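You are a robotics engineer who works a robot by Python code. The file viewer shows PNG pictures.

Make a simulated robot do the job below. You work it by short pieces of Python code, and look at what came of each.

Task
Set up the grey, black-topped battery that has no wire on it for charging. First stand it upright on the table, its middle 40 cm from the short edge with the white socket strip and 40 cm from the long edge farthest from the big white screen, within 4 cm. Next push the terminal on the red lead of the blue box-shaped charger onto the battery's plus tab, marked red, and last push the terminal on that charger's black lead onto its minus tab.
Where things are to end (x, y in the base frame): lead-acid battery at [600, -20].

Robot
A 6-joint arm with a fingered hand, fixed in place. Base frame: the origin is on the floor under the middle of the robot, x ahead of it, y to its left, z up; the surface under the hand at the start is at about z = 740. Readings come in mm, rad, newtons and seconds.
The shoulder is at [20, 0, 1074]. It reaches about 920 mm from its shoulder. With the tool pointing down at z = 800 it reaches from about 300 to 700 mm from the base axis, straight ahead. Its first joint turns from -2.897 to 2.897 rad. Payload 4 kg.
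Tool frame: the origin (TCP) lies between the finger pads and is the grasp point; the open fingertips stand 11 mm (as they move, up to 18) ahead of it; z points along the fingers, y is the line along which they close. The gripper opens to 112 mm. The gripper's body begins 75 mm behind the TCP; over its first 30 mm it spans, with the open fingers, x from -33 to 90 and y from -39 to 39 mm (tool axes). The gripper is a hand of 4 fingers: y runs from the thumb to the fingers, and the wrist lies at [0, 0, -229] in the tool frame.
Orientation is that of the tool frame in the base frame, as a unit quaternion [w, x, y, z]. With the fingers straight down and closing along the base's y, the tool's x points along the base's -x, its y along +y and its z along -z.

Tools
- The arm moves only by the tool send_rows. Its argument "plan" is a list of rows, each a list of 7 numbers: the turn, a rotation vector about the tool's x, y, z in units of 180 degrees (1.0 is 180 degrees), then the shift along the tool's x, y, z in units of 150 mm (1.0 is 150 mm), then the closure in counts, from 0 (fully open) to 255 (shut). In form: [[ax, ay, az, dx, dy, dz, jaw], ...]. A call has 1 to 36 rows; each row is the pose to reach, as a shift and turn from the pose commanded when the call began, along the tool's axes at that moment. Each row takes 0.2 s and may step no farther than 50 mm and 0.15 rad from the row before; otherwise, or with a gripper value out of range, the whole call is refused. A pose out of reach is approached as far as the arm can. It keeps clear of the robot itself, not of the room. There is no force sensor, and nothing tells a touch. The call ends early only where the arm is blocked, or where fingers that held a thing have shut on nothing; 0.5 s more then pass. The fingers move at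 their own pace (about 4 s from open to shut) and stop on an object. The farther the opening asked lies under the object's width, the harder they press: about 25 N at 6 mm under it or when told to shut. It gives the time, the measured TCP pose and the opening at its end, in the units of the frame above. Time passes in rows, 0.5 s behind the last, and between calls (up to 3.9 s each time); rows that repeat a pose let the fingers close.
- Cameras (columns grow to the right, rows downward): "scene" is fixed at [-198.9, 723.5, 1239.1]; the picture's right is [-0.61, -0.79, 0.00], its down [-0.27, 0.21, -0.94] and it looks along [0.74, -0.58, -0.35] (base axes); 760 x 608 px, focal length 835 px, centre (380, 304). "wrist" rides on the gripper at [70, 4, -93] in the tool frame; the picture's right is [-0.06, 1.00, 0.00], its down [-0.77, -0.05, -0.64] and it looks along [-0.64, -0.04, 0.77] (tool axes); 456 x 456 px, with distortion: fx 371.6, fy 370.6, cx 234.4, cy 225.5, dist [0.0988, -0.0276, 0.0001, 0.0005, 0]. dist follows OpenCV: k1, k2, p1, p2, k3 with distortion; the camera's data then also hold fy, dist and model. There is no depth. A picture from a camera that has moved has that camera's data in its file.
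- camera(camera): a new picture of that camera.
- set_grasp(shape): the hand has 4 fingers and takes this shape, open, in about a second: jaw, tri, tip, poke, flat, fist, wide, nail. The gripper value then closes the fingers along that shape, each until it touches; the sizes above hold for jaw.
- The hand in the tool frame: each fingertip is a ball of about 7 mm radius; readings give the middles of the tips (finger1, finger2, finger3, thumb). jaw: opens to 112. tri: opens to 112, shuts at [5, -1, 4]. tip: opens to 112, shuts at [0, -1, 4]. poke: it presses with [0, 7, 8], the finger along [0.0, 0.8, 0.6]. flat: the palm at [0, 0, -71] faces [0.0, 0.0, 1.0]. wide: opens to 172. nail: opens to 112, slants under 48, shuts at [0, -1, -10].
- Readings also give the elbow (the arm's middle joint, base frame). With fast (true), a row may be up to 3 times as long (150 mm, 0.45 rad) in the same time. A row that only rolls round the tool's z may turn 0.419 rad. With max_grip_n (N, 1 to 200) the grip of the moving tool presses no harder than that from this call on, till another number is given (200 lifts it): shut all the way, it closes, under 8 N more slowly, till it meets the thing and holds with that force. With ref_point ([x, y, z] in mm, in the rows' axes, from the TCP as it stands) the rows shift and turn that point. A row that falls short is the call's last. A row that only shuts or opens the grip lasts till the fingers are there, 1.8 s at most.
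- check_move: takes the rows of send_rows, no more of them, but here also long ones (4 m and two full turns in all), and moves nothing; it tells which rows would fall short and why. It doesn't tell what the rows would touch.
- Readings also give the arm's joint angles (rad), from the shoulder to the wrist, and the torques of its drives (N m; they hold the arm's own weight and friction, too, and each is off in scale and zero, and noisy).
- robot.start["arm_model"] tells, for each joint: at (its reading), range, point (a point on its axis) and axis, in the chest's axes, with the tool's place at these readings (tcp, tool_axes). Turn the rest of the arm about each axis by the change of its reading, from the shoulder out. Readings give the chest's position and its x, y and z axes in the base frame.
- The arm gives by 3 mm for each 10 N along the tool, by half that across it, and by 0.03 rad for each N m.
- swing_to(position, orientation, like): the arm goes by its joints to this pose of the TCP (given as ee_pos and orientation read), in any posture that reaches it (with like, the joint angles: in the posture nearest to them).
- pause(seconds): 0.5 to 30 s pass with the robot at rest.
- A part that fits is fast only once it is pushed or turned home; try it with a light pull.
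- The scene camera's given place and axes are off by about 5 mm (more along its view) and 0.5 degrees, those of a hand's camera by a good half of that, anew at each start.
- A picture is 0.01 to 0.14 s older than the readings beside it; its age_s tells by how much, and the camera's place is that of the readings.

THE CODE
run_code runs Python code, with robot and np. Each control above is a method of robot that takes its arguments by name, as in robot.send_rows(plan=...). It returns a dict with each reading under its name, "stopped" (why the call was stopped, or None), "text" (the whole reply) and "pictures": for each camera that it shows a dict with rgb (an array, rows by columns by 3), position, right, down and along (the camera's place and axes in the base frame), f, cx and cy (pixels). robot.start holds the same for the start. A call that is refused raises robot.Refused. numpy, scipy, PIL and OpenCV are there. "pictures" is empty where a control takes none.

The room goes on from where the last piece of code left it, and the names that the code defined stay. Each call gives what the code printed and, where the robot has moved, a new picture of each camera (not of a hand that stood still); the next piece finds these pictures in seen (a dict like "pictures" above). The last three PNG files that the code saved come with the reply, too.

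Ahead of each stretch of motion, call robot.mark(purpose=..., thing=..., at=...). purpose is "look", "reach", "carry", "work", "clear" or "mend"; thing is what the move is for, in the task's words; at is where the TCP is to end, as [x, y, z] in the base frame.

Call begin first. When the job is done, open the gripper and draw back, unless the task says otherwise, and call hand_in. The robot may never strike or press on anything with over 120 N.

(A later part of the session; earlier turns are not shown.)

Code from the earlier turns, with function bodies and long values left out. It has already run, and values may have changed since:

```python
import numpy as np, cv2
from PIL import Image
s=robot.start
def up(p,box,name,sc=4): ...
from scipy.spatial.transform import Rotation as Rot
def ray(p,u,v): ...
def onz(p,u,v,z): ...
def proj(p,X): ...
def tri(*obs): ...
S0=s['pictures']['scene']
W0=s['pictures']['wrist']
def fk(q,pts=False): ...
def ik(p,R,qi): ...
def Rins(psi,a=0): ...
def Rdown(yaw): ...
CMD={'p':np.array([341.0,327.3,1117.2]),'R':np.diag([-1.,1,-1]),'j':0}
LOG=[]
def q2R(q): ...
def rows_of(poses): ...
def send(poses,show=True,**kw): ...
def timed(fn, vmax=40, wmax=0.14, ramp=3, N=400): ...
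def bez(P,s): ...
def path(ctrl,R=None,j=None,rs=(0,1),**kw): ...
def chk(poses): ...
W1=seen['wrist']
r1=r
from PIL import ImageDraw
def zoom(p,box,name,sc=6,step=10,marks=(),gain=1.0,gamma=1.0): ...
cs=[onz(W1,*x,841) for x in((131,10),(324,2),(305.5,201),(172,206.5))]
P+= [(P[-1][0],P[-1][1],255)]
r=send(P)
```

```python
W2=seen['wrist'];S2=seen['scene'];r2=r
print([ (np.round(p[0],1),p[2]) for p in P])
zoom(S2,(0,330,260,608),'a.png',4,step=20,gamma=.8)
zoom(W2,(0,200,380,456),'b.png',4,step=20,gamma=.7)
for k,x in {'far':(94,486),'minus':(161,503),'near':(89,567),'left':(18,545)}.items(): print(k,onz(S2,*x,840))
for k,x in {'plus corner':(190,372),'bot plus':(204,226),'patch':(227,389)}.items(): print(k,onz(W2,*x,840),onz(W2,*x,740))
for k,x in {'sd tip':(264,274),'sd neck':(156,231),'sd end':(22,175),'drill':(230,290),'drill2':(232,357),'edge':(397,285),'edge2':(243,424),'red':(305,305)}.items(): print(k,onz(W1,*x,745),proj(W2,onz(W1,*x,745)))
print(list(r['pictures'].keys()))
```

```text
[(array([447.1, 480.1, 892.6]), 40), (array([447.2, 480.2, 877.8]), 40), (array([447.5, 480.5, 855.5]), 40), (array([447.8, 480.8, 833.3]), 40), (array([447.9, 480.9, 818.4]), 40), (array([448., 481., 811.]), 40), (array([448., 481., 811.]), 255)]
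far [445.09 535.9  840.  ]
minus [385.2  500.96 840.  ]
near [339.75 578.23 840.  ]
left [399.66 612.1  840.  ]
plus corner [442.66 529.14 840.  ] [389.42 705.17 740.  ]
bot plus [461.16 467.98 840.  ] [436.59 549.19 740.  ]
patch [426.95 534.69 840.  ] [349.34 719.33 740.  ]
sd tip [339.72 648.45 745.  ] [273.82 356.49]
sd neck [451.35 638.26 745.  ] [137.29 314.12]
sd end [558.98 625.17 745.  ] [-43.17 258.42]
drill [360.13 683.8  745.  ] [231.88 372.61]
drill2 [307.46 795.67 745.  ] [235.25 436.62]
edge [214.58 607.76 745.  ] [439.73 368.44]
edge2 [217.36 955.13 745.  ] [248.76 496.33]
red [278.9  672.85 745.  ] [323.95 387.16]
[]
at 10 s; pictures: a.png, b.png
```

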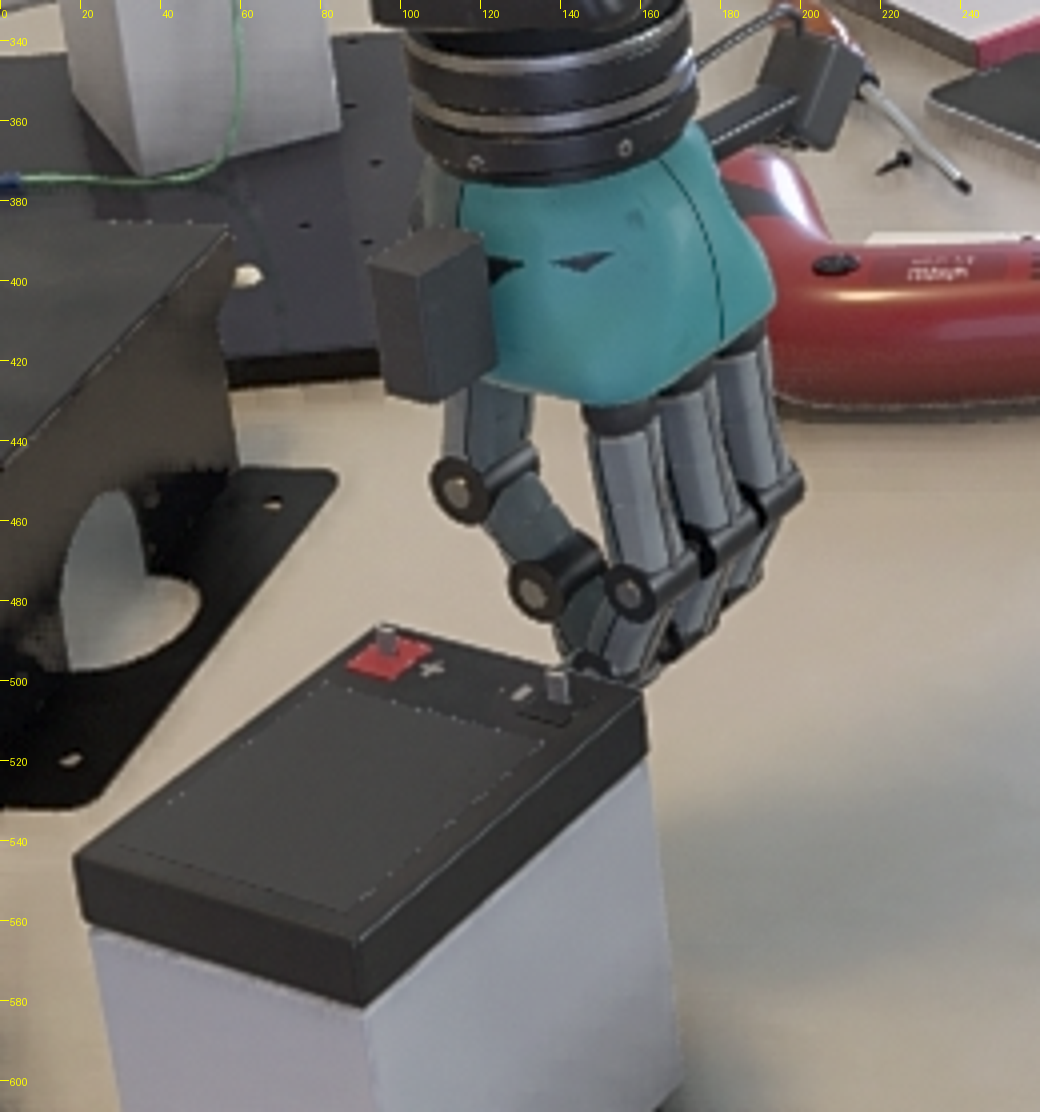

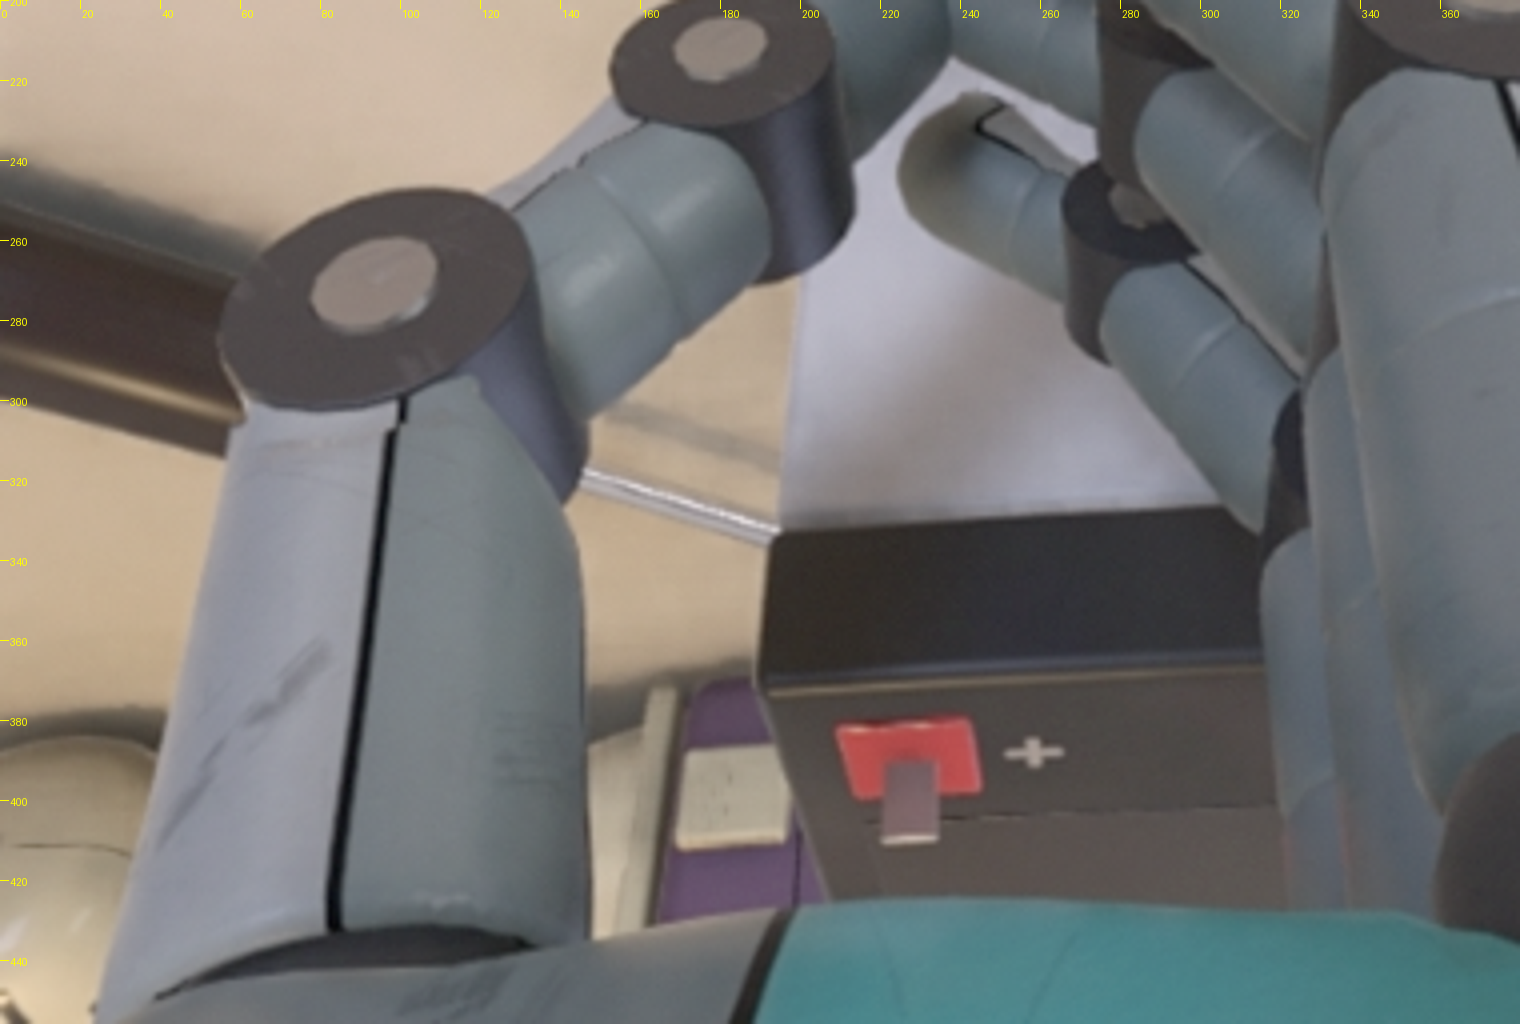

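```python
print(tri((S2,94.5,486),(W2,190,372)),tri((S2,108,497),(W2,258.3,388)),tri((S2,96.5,486.8),(W2,227.5,409.5)))
print(tri((S0,80+593/7,420+148/7),(W1,200.3,45.5)),tri((W0,310+403/8,30+903/8),(W1,200.3,45.5)))
P=path([[448,481,890],[448,481,905],[410,530,900],[391,554,885]],Rdown(119.5),j=0,vmax=12)
print([np.round(p[0]) for p in P]);chk(P)
robot.mark(purpose='mend',thing='grey black-topped battery with no wire',at=[391,554,811])
r=send(P)
```

```text
(array([442.65, 534.59, 839.08]), [2.3, 2.3]) (array([417.65, 532.16, 840.41]), [2.0, 2.0]) (array([427.18, 537.6 , 847.37]), [2.2, 2.2])
(array([473.35, 456.64, 843.58]), [0.8, 0.8]) (array([472.89, 456.74, 838.45]), [0.6, 0.6])
[array([448., 481., 815.]), array([448., 481., 823.]), array([448., 481., 834.]), array([448., 481., 846.]), array([447., 482., 857.]), array([446., 484., 869.]), array([444., 487., 880.]), array([439., 492., 889.]), array([433., 501., 894.]), array([426., 510., 896.]), array([419., 519., 896.]), array([412., 528., 895.]), array([405., 537., 893.]), array([398., 546., 889.]), array([393., 551., 887.]), array([391., 554., 885.])]
16 every row is in reach
fingertips at the last pose, as now bent (base frame): [[400.0, 537.0, 882.0], [387.0, 552.0, 880.0], [381.0, 570.0, 881.0], [397.0, 557.0, 882.0]]
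time_s: 13.3
ee_pos: [390.0, 555.2, 887.5]
orientation: [0.001, 0.864, -0.503, 0.0]
gripper_width: 111.3
shape: jaw
fingertips: [[18.8, 62.7, 4.4], [0.3, 61.6, 4.0], [-18.6, 61.5, 5.5], [1.0, -65.0, 3.1]]
joint angles: [-0.983, 1.173, 0.0, 0.771, 0.0, 1.201, -2.676]
joint torques: [0.3, -27.3, -0.39, -6.22, -0.05, 0.1, 0.19]
elbow: [227.3, 309.7, 1190.8]
joints allow a turn about the tool's z of: [5.585, -0.349]
chest position: [0.5, 0.1, 1073.6]
chest axes: [[1.0, 0.0, 0.0], [0.0, 1.0, 0.0], [0.0, 0.0, 1.0]]
cmd [391. 554. 885.] err [-1.   1.2  2.5] rot err deg [-0.1   0.06  0.09]
at 13 s; pictures: scene, wrist
```

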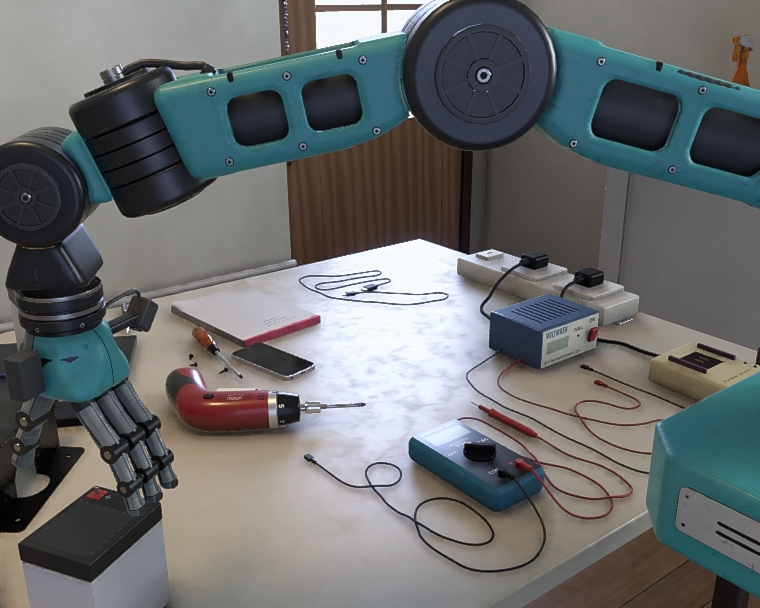

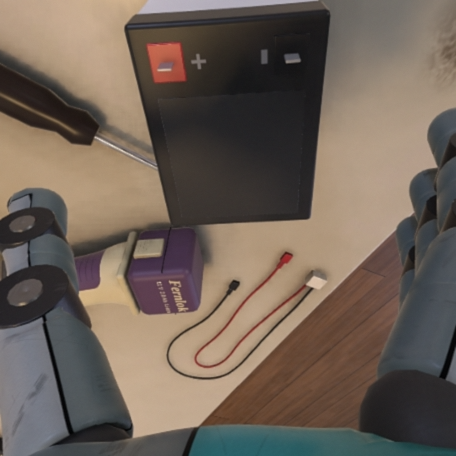

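```python
W3=seen['wrist'];S3=seen['scene'];r3=r
print(tri((W3,198.3,61.7),(W2,258.3,388)), onz(W3,95,139,745))
cs=[onz(W3,*x,838) for x in((124,26),(331,11),(311,218.5),(171,225.5))]
c=np.mean(cs,0);e=(cs[0]+cs[1]-cs[2]-cs[3]);hd=np.degrees(np.arctan2(e[1],e[0]))
print(cs,c,hd,[np.linalg.norm(cs[i]-cs[i-1]) for i in range(4)])
assert np.linalg.norm(c[:2]-[391,554])<6 and abs(hd+60.5)<3
P=path([[c[0],c[1],809]],Rdown(hd+180),j=40,vmax=25)
r=send(P)
```

```text
(array([414.35, 535.4 , 836.8 ]), [0.1, 0.1]) [453.62 640.11 745.  ]
[array([440.72, 535.93, 838.  ]), array([381.35, 502.23, 838.  ]), array([338.3 , 577.69, 838.  ]), array([397.69, 611.44, 838.  ])] [389.52 556.82 838.  ] -60.307838285451595 [np.float64(86.90907138295204), np.float64(68.26901789075441), np.float64(86.86947639487053), np.float64(68.31637832078219)]
time_s: 15.0
ee_pos: [389.4, 557.8, 809.6]
orientation: [0.001, 0.864, -0.503, -0.001]
gripper_width: 91.9
shape: jaw
fingertips: [[18.8, 53.2, 5.3], [-0.3, 52.9, 4.9], [-18.9, 53.6, 4.7], [-0.3, -53.7, 2.7]]
joint angles: [-0.984, 1.295, 0.0, 0.756, 0.0, 1.093, -2.674]
joint torques: [0.22, -28.28, -0.4, -5.48, 0.01, -0.02, 0.17]
elbow: [231.4, 318.5, 1145.1]
joints allow a turn about the tool's z of: [5.585, -0.349]
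chest position: [0.5, 0.1, 1073.6]
chest axes: [[1.0, 0.0, 0.0], [0.0, 1.0, 0.0], [0.0, 0.0, 1.0]]
cmd [389.52 556.82 809.  ] err [-0.12  0.98  0.6 ] rot err deg [-0.04  0.16 -0.11]
at 15 s; pictures: scene, wrist
```

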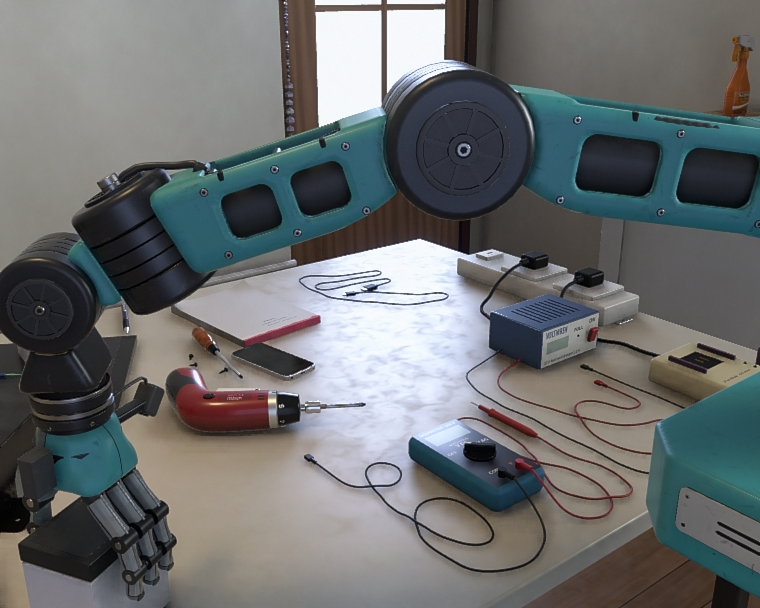

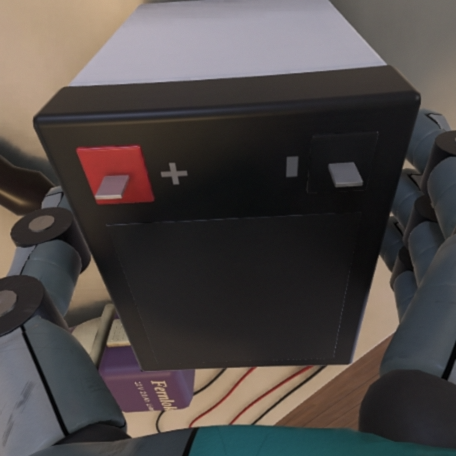

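```python
W4=seen['wrist'];S4=seen['scene'];r4=r
r=send([(CMD['p'],CMD['R'],130)])
```

```text
time_s: 16.6
ee_pos: [388.8, 555.5, 807.9]
orientation: [0.002, 0.864, -0.503, 0.0]
gripper_width: 63.2
shape: jaw
fingertips: [[19.0, 38.0, 4.1], [-0.8, 38.5, 4.7], [-19.0, 37.8, 4.6], [-0.1, -40.3, 3.8]]
joint angles: [-0.984, 1.299, 0.0, 0.75, -0.002, 1.098, -2.672]
joint torques: [1.1, -28.58, -0.29, -7.02, 0.05, -0.57, 0.25]
elbow: [232.5, 321.5, 1144.7]
joints allow a turn about the tool's z of: [5.585, -0.349]
chest position: [0.5, 0.1, 1073.6]
chest axes: [[1.0, 0.0, 0.0], [0.0, 1.0, 0.0], [0.0, 0.0, 1.0]]
cmd [389.52 556.82 809.  ] err [-0.72 -1.32 -1.1 ] rot err deg [-0.2   0.12 -0.11]
at 17 s; pictures: scene, wrist
```

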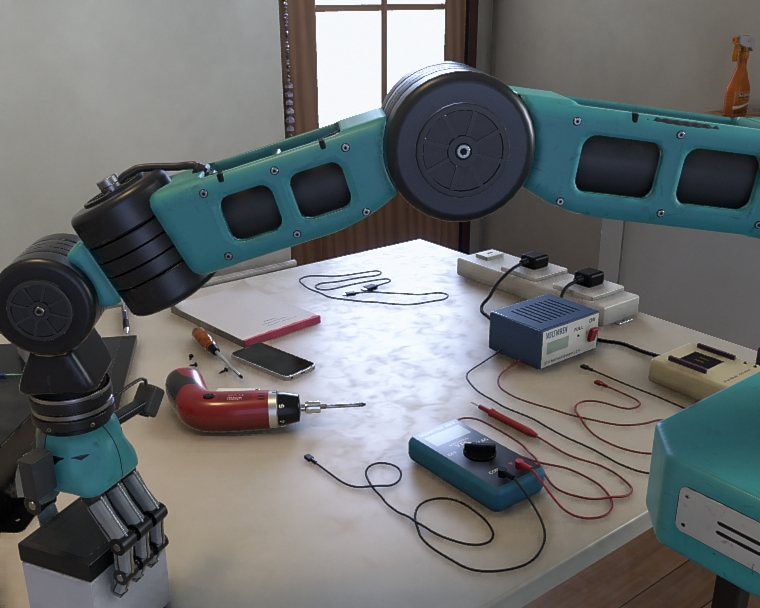

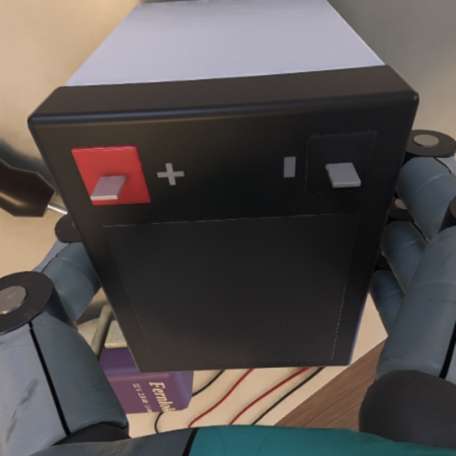

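```python
W5=seen['wrist'];S5=seen['scene'];r5=r
robot.mark(purpose='carry',thing='grey black-topped battery with no wire',at=[620,-5,809])
r=send(path([CMD['p']+[1,-3,30]],vmax=15,ramp=2))
```

```text
time_s: 17.8
ee_pos: [390.2, 554.1, 837.4]
orientation: [0.001, 0.864, -0.503, -0.001]
gripper_width: 62.8
shape: jaw
fingertips: [[19.4, 37.1, 4.9], [-0.2, 37.9, 5.2], [-19.8, 37.5, 5.7], [0.2, -41.4, 2.5]]
joint angles: [-0.981, 1.236, 0.0, 0.794, -0.003, 1.115, -2.674]
joint torques: [0.4, -37.25, -0.28, -10.3, 0.0, -0.01, 0.19]
elbow: [229.6, 314.9, 1166.1]
joints allow a turn about the tool's z of: [5.585, -0.349]
chest position: [0.7, 0.3, 1073.6]
chest axes: [[1.0, 0.0, -0.0002], [0.0, 1.0, -0.0002], [0.0002, 0.0002, 1.0]]
cmd [390.52 553.82 839.  ] err [-0.32  0.28 -1.6 ] rot err deg [-0.04  0.16 -0.11]
at 18 s; pictures: scene, wrist
```

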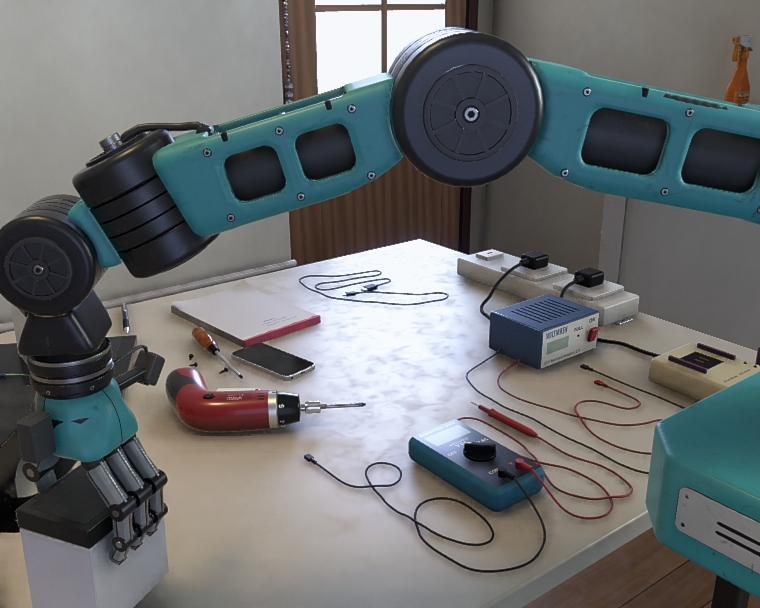

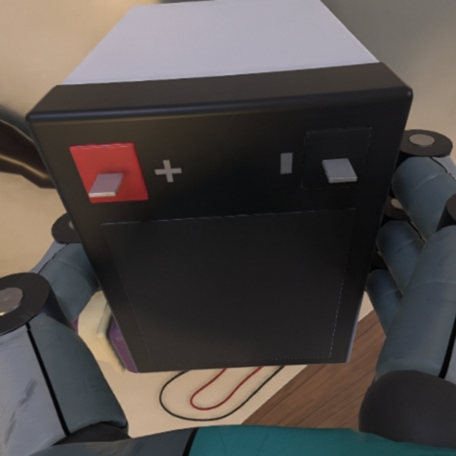

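```python
P=path([[395,545,930],[470,330,930],[615,10,920],[620,-5,850]],Rdown(0),vmax=32,wmax=.12,ramp=4,rs=(.08,.92))
print([np.round(p[0]) for p in P]);chk(P)
r=send(P)
```

```text
[array([391., 552., 847.]), array([394., 546., 861.]), array([397., 536., 872.]), array([403., 520., 884.]), array([411., 500., 893.]), array([421., 475., 900.]), array([432., 447., 906.]), array([443., 418., 911.]), array([455., 389., 914.]), array([466., 360., 916.]), array([478., 330., 917.]), array([490., 301., 917.]), array([502., 272., 916.]), array([514., 243., 915.]), array([526., 214., 914.]), array([538., 185., 912.]), array([551., 156., 909.]), array([563., 128., 905.]), array([575.,  99., 900.]), array([587.,  71., 894.]), array([599.,  44., 886.]), array([609.,  22., 877.]), array([615.,   8., 868.]), array([619.,  -2., 857.]), array([620.,  -5., 850.])]
25 every row is in reach
fingertips at the last pose, as now bent (base frame): [[601.0, 32.0, 845.0], [620.0, 32.0, 845.0], [639.0, 32.0, 845.0], [620.0, -46.0, 847.0]]
time_s: 23.3
ee_pos: [620.0, -5.4, 850.3]
orientation: [-0.001, -0.001, 1.0, 0.0]
gripper_width: 62.9
shape: jaw
fingertips: [[19.4, 37.1, 4.9], [-0.2, 37.9, 5.2], [-19.8, 37.5, 5.7], [0.2, -41.4, 2.5]]
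joint angles: [0.01, 1.007, 0.0, 1.283, -0.002, 0.853, -1.581]
joint torques: [0.17, -33.77, -0.19, -8.42, 0.11, -0.02, 0.16]
elbow: [368.1, -4.1, 1249.5]
joints allow a turn about the tool's z of: [4.538, -1.396]
chest position: [0.8, 0.1, 1073.6]
chest axes: [[1.0, 0.0, -0.0003], [0.0, 1.0, 0.0], [0.0003, 0.0, 1.0]]
cmd [620.  -5. 850.] err [ 0.  -0.4  0.3] rot err deg [0.   0.11 0.11]
at 23 s; pictures: scene, wrist
```

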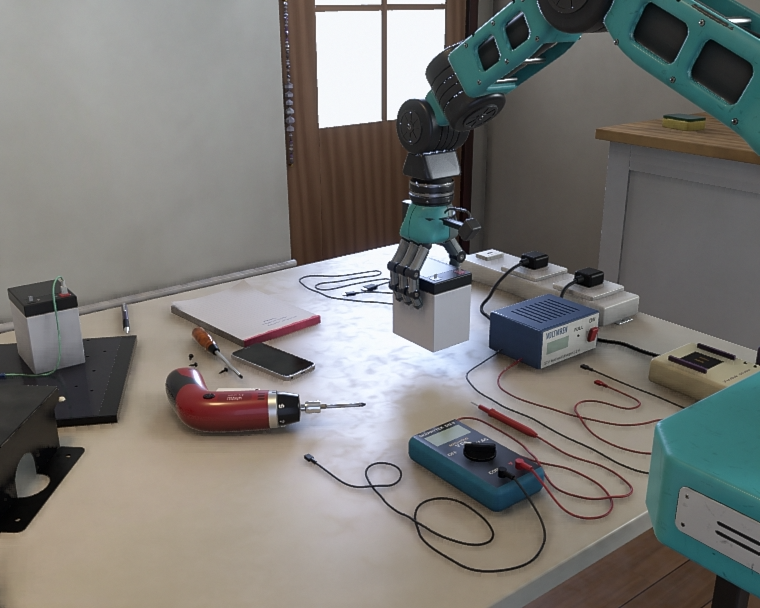

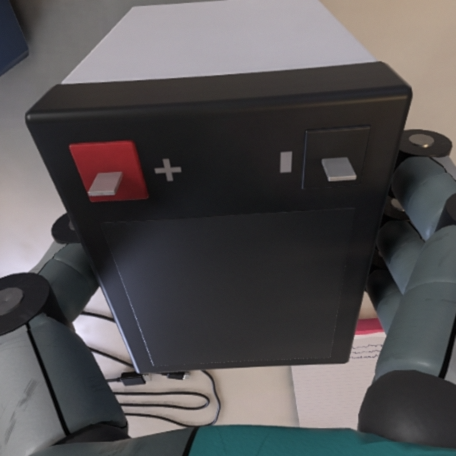

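```python
W6=seen['wrist'];S6=seen['scene'];r6=r
for x in((469.5,340),(434,351.5),(393,335)): print(onz(S6,*x,781))
for x in((132,6),(322,-1)): print(onz(W6,*x,781))
print([onz(W6,*x,878) for x in((168,170),(286,162),(136,375),(349,363))])
print('charger corner',onz(W6,29,56,740))
for x in((497,353),(485,360),(475,366),(468,372),(467,378),(472,386)): print(onz(S0,*x,741))
fp=np.array([[577,-40,740],[577,27,740],[663,27,740],[663,-40,740],[577,-40,740]])
zoom(S6,(370,240,540,420),'a.png',6,marks=[proj(S6,fp),proj(S6,fp+[0,0,41])])
```

```text
[583.04 -45.81 781.  ]
[583.38  20.66 781.  ]
[663.92  27.96 781.  ]
[577.33 -40.02 781.  ]
[579.46  30.31 781.  ]
[array([589.91, -16.37, 878.  ]), array([589.56,   7.42, 878.  ]), array([668.25, -40.64, 878.  ]), array([665.35,  29.36, 878.  ])]
charger corner [ 603.12 -106.33  740.  ]
[ 590.17 -110.68  741.  ]
[582.98 -78.78 741.  ]
[576.79 -52.71 741.  ]
[568.2 -30.8 741. ]
[554.77 -16.13 741.  ]
[532.22  -4.05 741.  ]
at 23 s; pictures: a.png
```

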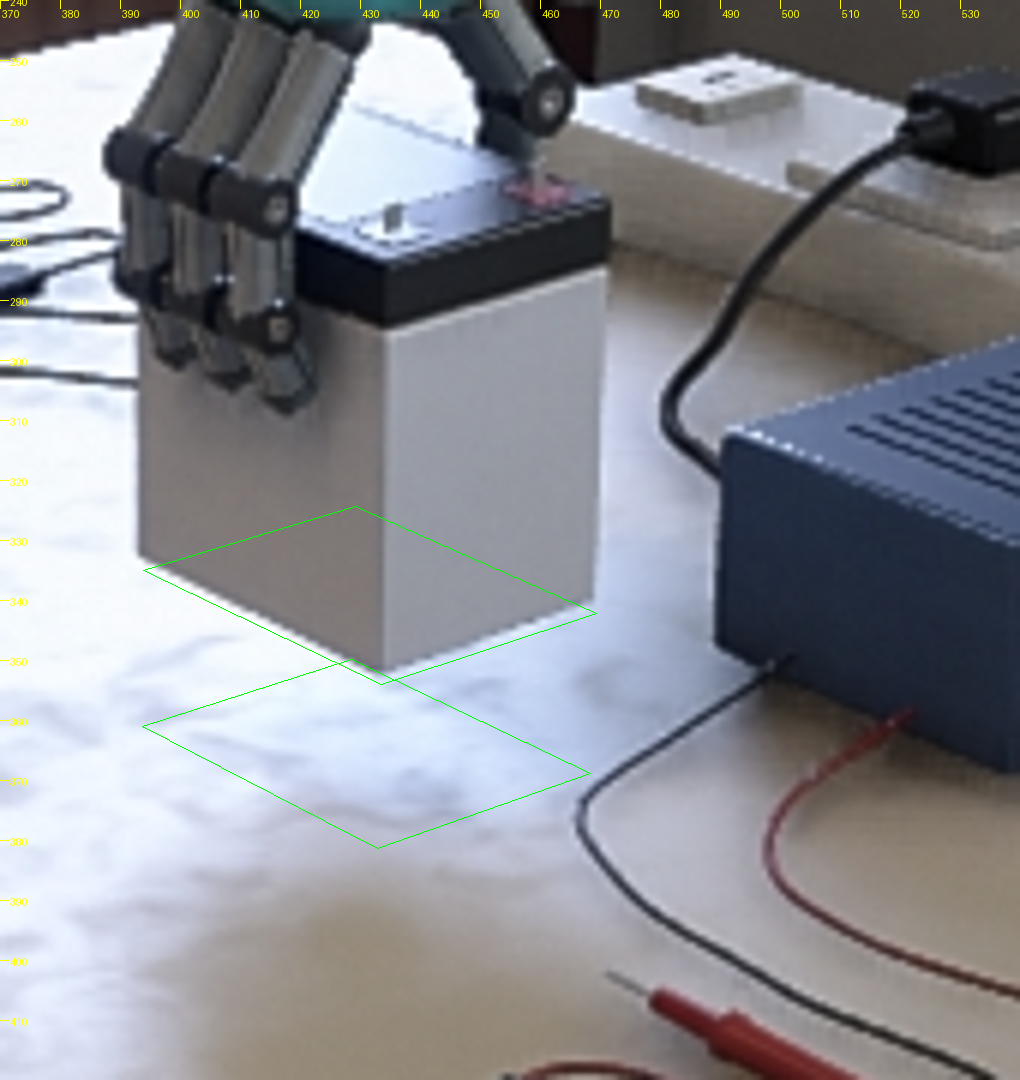

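```python
P=path([[619,-6,807.5]],vmax=14,ramp=3)
P+=[P[-1]]
r=send(P)
robot.mark(purpose='clear',thing='grey black-topped battery with no wire',at=[600,-10,890])
r=send([(CMD['p'],CMD['R'],45)])
```

```text
time_s: 24.8
ee_pos: [619.3, -5.5, 810.4]
orientation: [-0.001, -0.001, 1.0, 0.0]
gripper_width: 62.9
shape: jaw
fingertips: [[19.4, 37.1, 4.9], [-0.2, 37.9, 5.2], [-19.8, 37.5, 5.7], [0.2, -41.4, 2.5]]
joint angles: [0.009, 1.077, 0.0, 1.278, -0.002, 0.787, -1.581]
joint torques: [0.44, -32.58, -0.39, -8.24, -0.19, 0.05, 0.21]
elbow: [380.2, 1.9, 1223.9]
joints allow a turn about the tool's z of: [4.538, -1.396]
chest position: [0.7, 0.1, 1073.6]
chest axes: [[1.0, 0.0, -0.0002], [0.0, 1.0, 0.0], [0.0002, 0.0, 1.0]]
cmd [619.   -6.  807.5] err [0.3 0.5 2.9] rot err deg [0.   0.11 0.11]
time_s: 26.5
ee_pos: [618.5, -5.4, 808.3]
orientation: [-0.001, -0.001, 1.0, -0.001]
gripper_width: 91.6
shape: jaw
fingertips: [[19.4, 53.6, 5.1], [-0.3, 51.8, 3.5], [-18.7, 53.0, 5.2], [-0.2, -55.2, 2.1]]
joint angles: [0.009, 1.08, 0.0, 1.278, 0.0, 0.787, -1.581]
joint torques: [0.32, -25.33, -0.51, -4.82, 0.01, 0.02, 0.21]
elbow: [380.2, 1.9, 1223.9]
joints allow a turn about the tool's z of: [4.538, -1.396]
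chest position: [0.5, 0.1, 1073.6]
chest axes: [[1.0, 0.0, 0.0], [0.0, 1.0, 0.0], [0.0, 0.0, 1.0]]
cmd [619.   -6.  807.5] err [-0.5  0.6  0.8] rot err deg [-0.11  0.11  0.11]
at 26 s; pictures: scene, wrist
```

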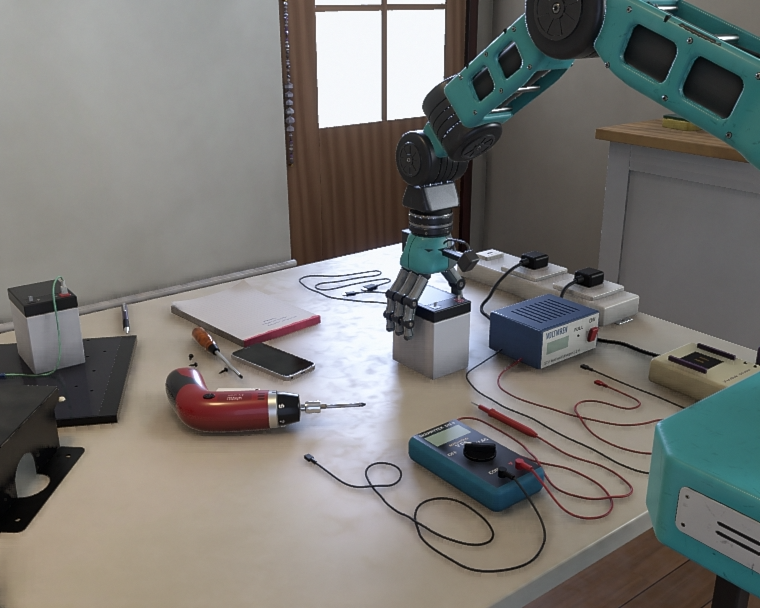

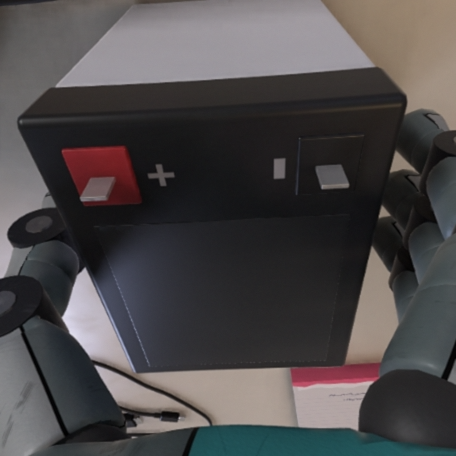

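```python
W7=seen['wrist'];S7=seen['scene'];r7=r
robot.mark(purpose='clear',thing='grey black-topped battery with no wire',at=[560,-45,885])
P=path([[619,-6,880],[612,-8,895],[560,-45,885]],vmax=28,ramp=2)
print([np.round(p[0]) for p in P])
r=send(P,show=False)
robot.mark(purpose='reach',thing='terminal on the red lead of the blue charger',at=[430,-142,742])
r=robot.set_grasp(shape='nail');print(r['text']);CMD['j']=0
```

```text
[array([619.,  -6., 821.]), array([618.,  -7., 848.]), array([611., -10., 873.]), array([593., -22., 887.]), array([571., -37., 887.]), array([560., -45., 885.])]
time_s: 29.0
ee_pos: [561.8, -42.8, 887.1]
orientation: [-0.001, -0.001, 1.0, -0.001]
gripper_width: 111.7
shape: nail
fingertips: [[18.9, 83.1, -6.5], [-0.1, 63.7, 4.4], [-19.5, 85.0, -8.8], [0.9, -64.0, 3.5]]
joint angles: [0.08, 0.827, 0.0, 1.566, 0.0, 0.752, -1.653]
joint torques: [0.22, -22.82, -0.47, -4.94, -0.08, 0.04, 0.18]
elbow: [330.2, -23.0, 1312.2]
chest position: [0.5, 0.1, 1073.6]
chest axes: [[1.0, 0.0, 0.0], [0.0, 1.0, 0.0], [0.0, 0.0, 1.0]]
at 29 s; pictures: scene, wrist
```

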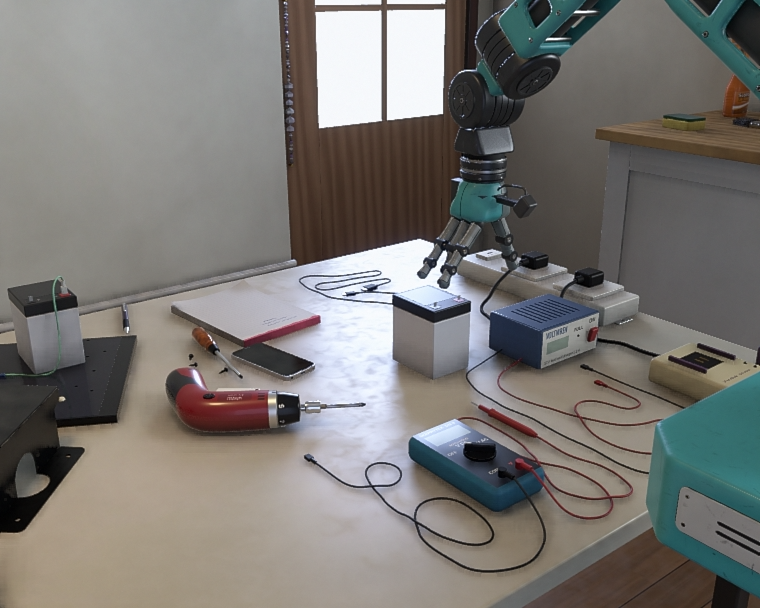

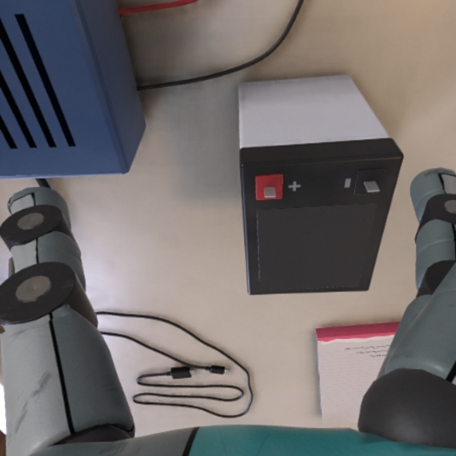

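```python
W8=seen['wrist'];S8=seen['scene'];r8=r
P=path([[445,-125,885],[428,-142,815]],j=180,vmax=18,ramp=3)
print([np.round(p[0]) for p in P])
r=send(P)
```

```text
[array([555., -48., 885.]), array([546., -55., 885.]), array([532., -65., 884.]), array([518., -75., 882.]), array([504., -85., 880.]), array([490., -94., 876.]), array([ 477., -104.,  871.]), array([ 464., -113.,  864.]), array([ 452., -122.,  855.]), array([ 442., -130.,  844.]), array([ 433., -137.,  831.]), array([ 429., -141.,  820.]), array([ 428., -142.,  815.])]
time_s: 32.1
ee_pos: [426.9, -143.1, 815.6]
orientation: [-0.001, -0.001, 1.0, -0.001]
gripper_width: 34.3
shape: nail
fingertips: [[19.6, 85.2, -9.4], [0.1, 22.8, -10.1], [-18.9, 83.9, -8.9], [0.8, -25.6, -10.7]]
joint angles: [0.335, 0.794, 0.0, 2.033, 0.0, 0.316, -1.909]
joint torques: [0.41, -20.81, -0.37, -2.55, 0.02, -0.05, 0.15]
elbow: [306.3, -98.4, 1319.8]
joints allow a turn about the tool's z of: [4.887, -1.047]
chest position: [0.5, 0.1, 1073.6]
chest axes: [[1.0, 0.0, 0.0], [0.0, 1.0, 0.0], [0.0, 0.0, 1.0]]
cmd [ 428. -142.  815.] err [-1.1 -1.1  0.6] rot err deg [-0.11  0.11  0.11]
at 32 s; pictures: scene, wrist
```

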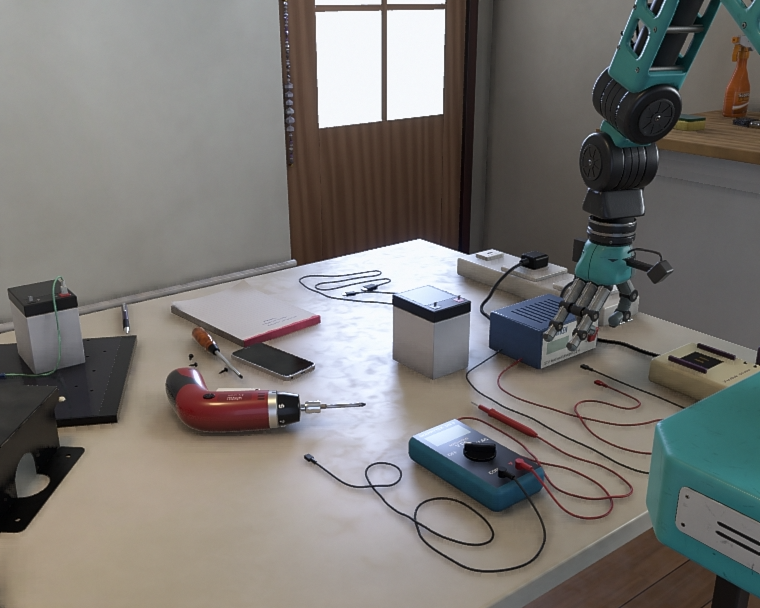

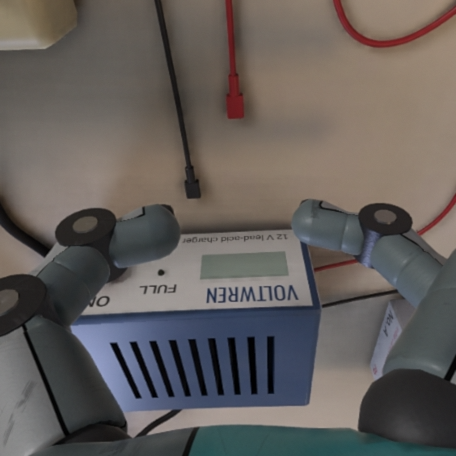

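```python
W9=seen['wrist'];S9=seen['scene'];r9=r
zoom(W9,(205,60,265,130),'a.png',14,step=5)
zoom(W9,(110,150,370,280),'b.png',5,gamma=.7)
zoom(S9,(530,230,690,410),'c.png',6,gamma=.8)
for k,x in {'tipL':(227.3,118.5),'tipR':(244,117.7),'shL':(226,95),'shR':(243.3,94),'neck end':(233.5,74),'wire':(229,1),'btipL':(186,198.5),'btipR':(200.7,197.5),'bneck':(189,166)}.items(): print(k,onz(W9,*x,744))
print(tri((W9,235,106),(S0,440+630/4,240+569/4)),tri((W9,192.5,189),(S0,440+574/4,240+505/4)))
print('charger front', onz(W9,290,229,740),onz(W9,183,235,740),onz(W9,321,308,802),onz(W9,80,322,802))
```

```text
tipL [ 429.84 -144.43  744.  ]
tipR [ 429.94 -136.72  744.  ]
shL [ 419.07 -144.21  744.  ]
shR [ 419.12 -136.56  744.  ]
neck end [ 410.47 -140.35  744.  ]
wire [ 384.48 -140.41  744.  ]
btipL [ 473.7  -170.15  744.  ]
btipR [ 473.53 -162.12  744.  ]
bneck [ 453.7  -165.66  744.  ]
(array([ 426.07, -139.45,  745.56]), [2.5, 2.5]) (array([ 470.26, -164.73,  745.48]), [3.1, 3.1])
charger front [ 502.58 -112.52  740.  ] [ 503.29 -176.67  740.  ] [ 497.35 -106.09  802.  ] [ 499.96 -217.35  802.  ]
at 32 s; pictures: a.png, b.png, c.png
```

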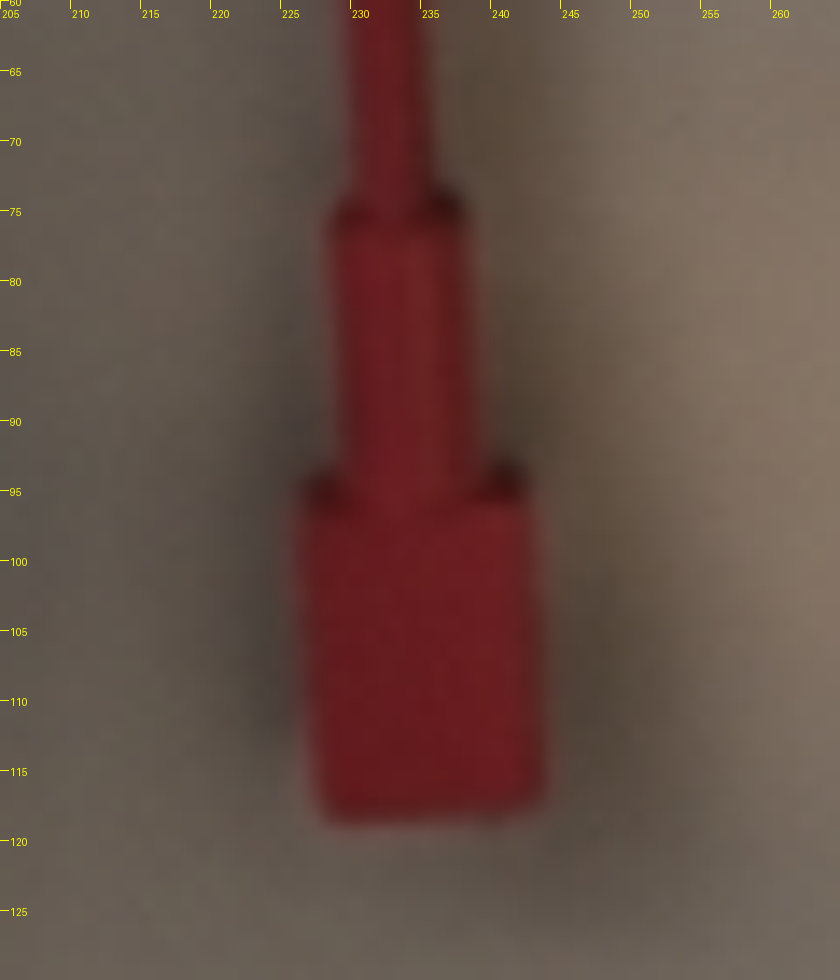

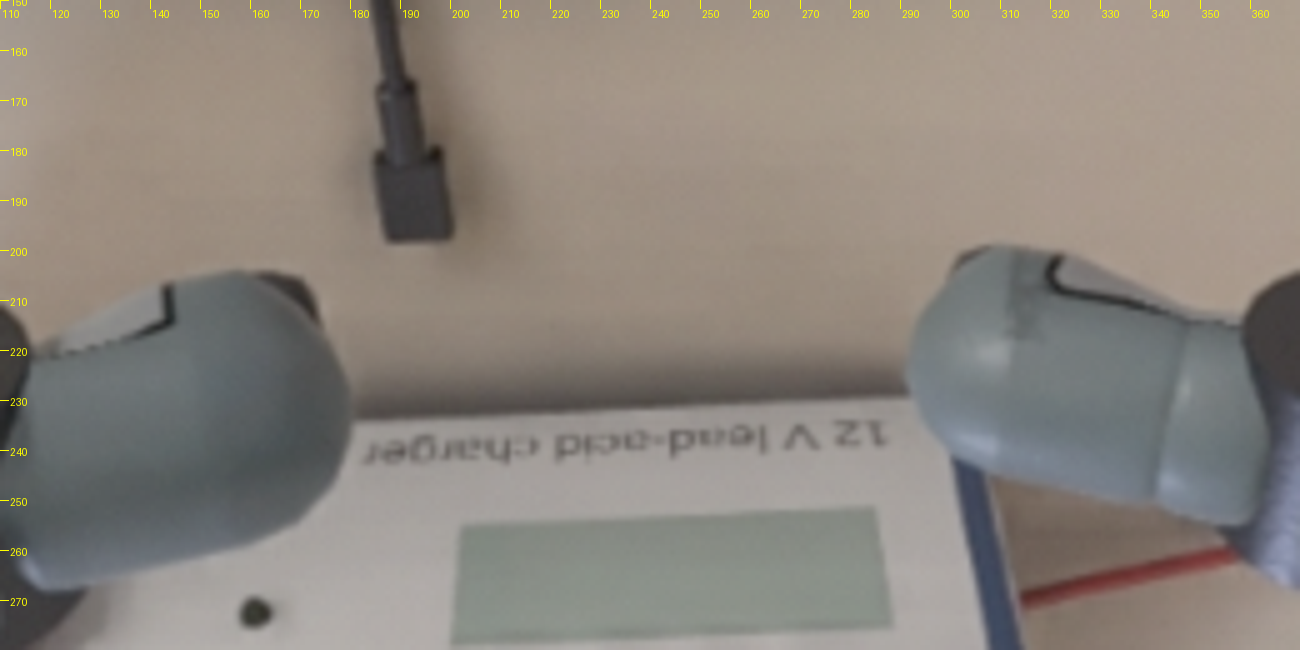

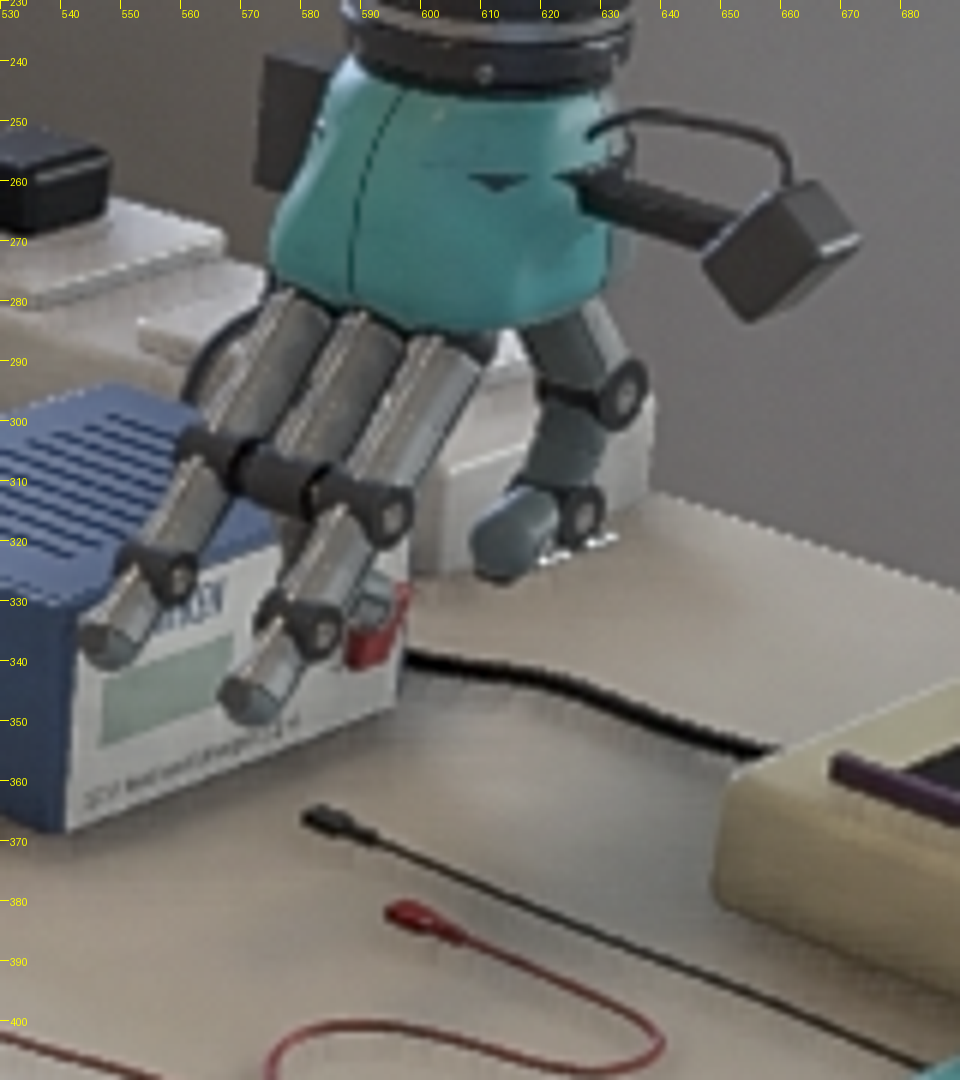

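```python
def toolcam(p,r):
    R=q2R(r['orientation']);t=np.array(r['ee_pos'])
    q=dict(p);q['position']=R.T@(p['position']-t)
    for k in('right','down','along'): q[k]=R.T@p[k]
    return q
np.set_printoptions(precision=4)
TC=[toolcam(p,rr) for p,rr in((W0,s),(W1,r1),(W2,r2),(W3,r3),(W4,r4),(W7,r7),(W8,r8),(W9,r9))]
for q in TC: print(q['position'],q['right'],q['along'])
np.set_printoptions(precision=2)
CT={k:np.mean([q[k] for q in TC],0) for k in('position','right','down','along')}
for k in('f','fy','cx','cy','dist'):CT[k]=W0[k]
def circ(p,c,rad):
    c=np.array(c,float);d=c-p['position'];d/=np.linalg.norm(d);a=np.cross(d,[0,1,0]);a/=np.linalg.norm(a);b=np.cross(d,a)
    t=np.linspace(0,2*np.pi,40)[:,None]
    return proj(p,c+rad*(np.cos(t)*a+np.sin(t)*b))
ft=r9['fingertips']
zoom(W9,(110,170,370,280),'a.png',5,gamma=.7,marks=[circ(CT,ft[1],7),circ(CT,ft[3],8)])
ft=r2['fingertips']
zoom(W2,(170,110,310,280),'b.png',6,gamma=.7,marks=[circ(CT,ft[i],7) for i in range(3)]+[circ(CT,ft[3],8)])
ft=r3['fingertips']
zoom(W3,(0,90,456,280),'c.png',3,gamma=.7,marks=[circ(CT,ft[i],7) for i in range(3)]+[circ(CT,ft[3],8)])
```

```text
[ 70.       5.2152 -92.4106] [-0.0643  0.998  -0.0008] [-0.6409 -0.0407  0.7665]
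[ 70.3425   3.0406 -90.9227] [-0.0636  0.998  -0.0002] [-0.6424 -0.0408  0.7654]
[ 71.3913   4.0681 -91.5373] [-0.0648  0.9979 -0.0001] [-0.6415 -0.0415  0.766 ]
[ 70.1572   3.9448 -91.0227] [-0.0629  0.998   0.0001] [-0.6405 -0.0404  0.7669]
[ 70.2602   4.1864 -91.7397] [-0.0629  0.998  -0.0001] [-0.6401 -0.0403  0.7673]
[ 68.5747   5.4513 -92.774 ] [-0.063   0.998  -0.0016] [-0.6414 -0.0393  0.7663]
[ 70.5745   4.1581 -91.3674] [-0.0634  0.998  -0.0024] [-0.6415 -0.0389  0.7662]
[ 69.6735   6.0535 -92.773 ] [-0.0635  0.998  -0.0041] [-0.6411 -0.0376  0.7665]
at 32 s; pictures: a.png, b.png, c.png
```

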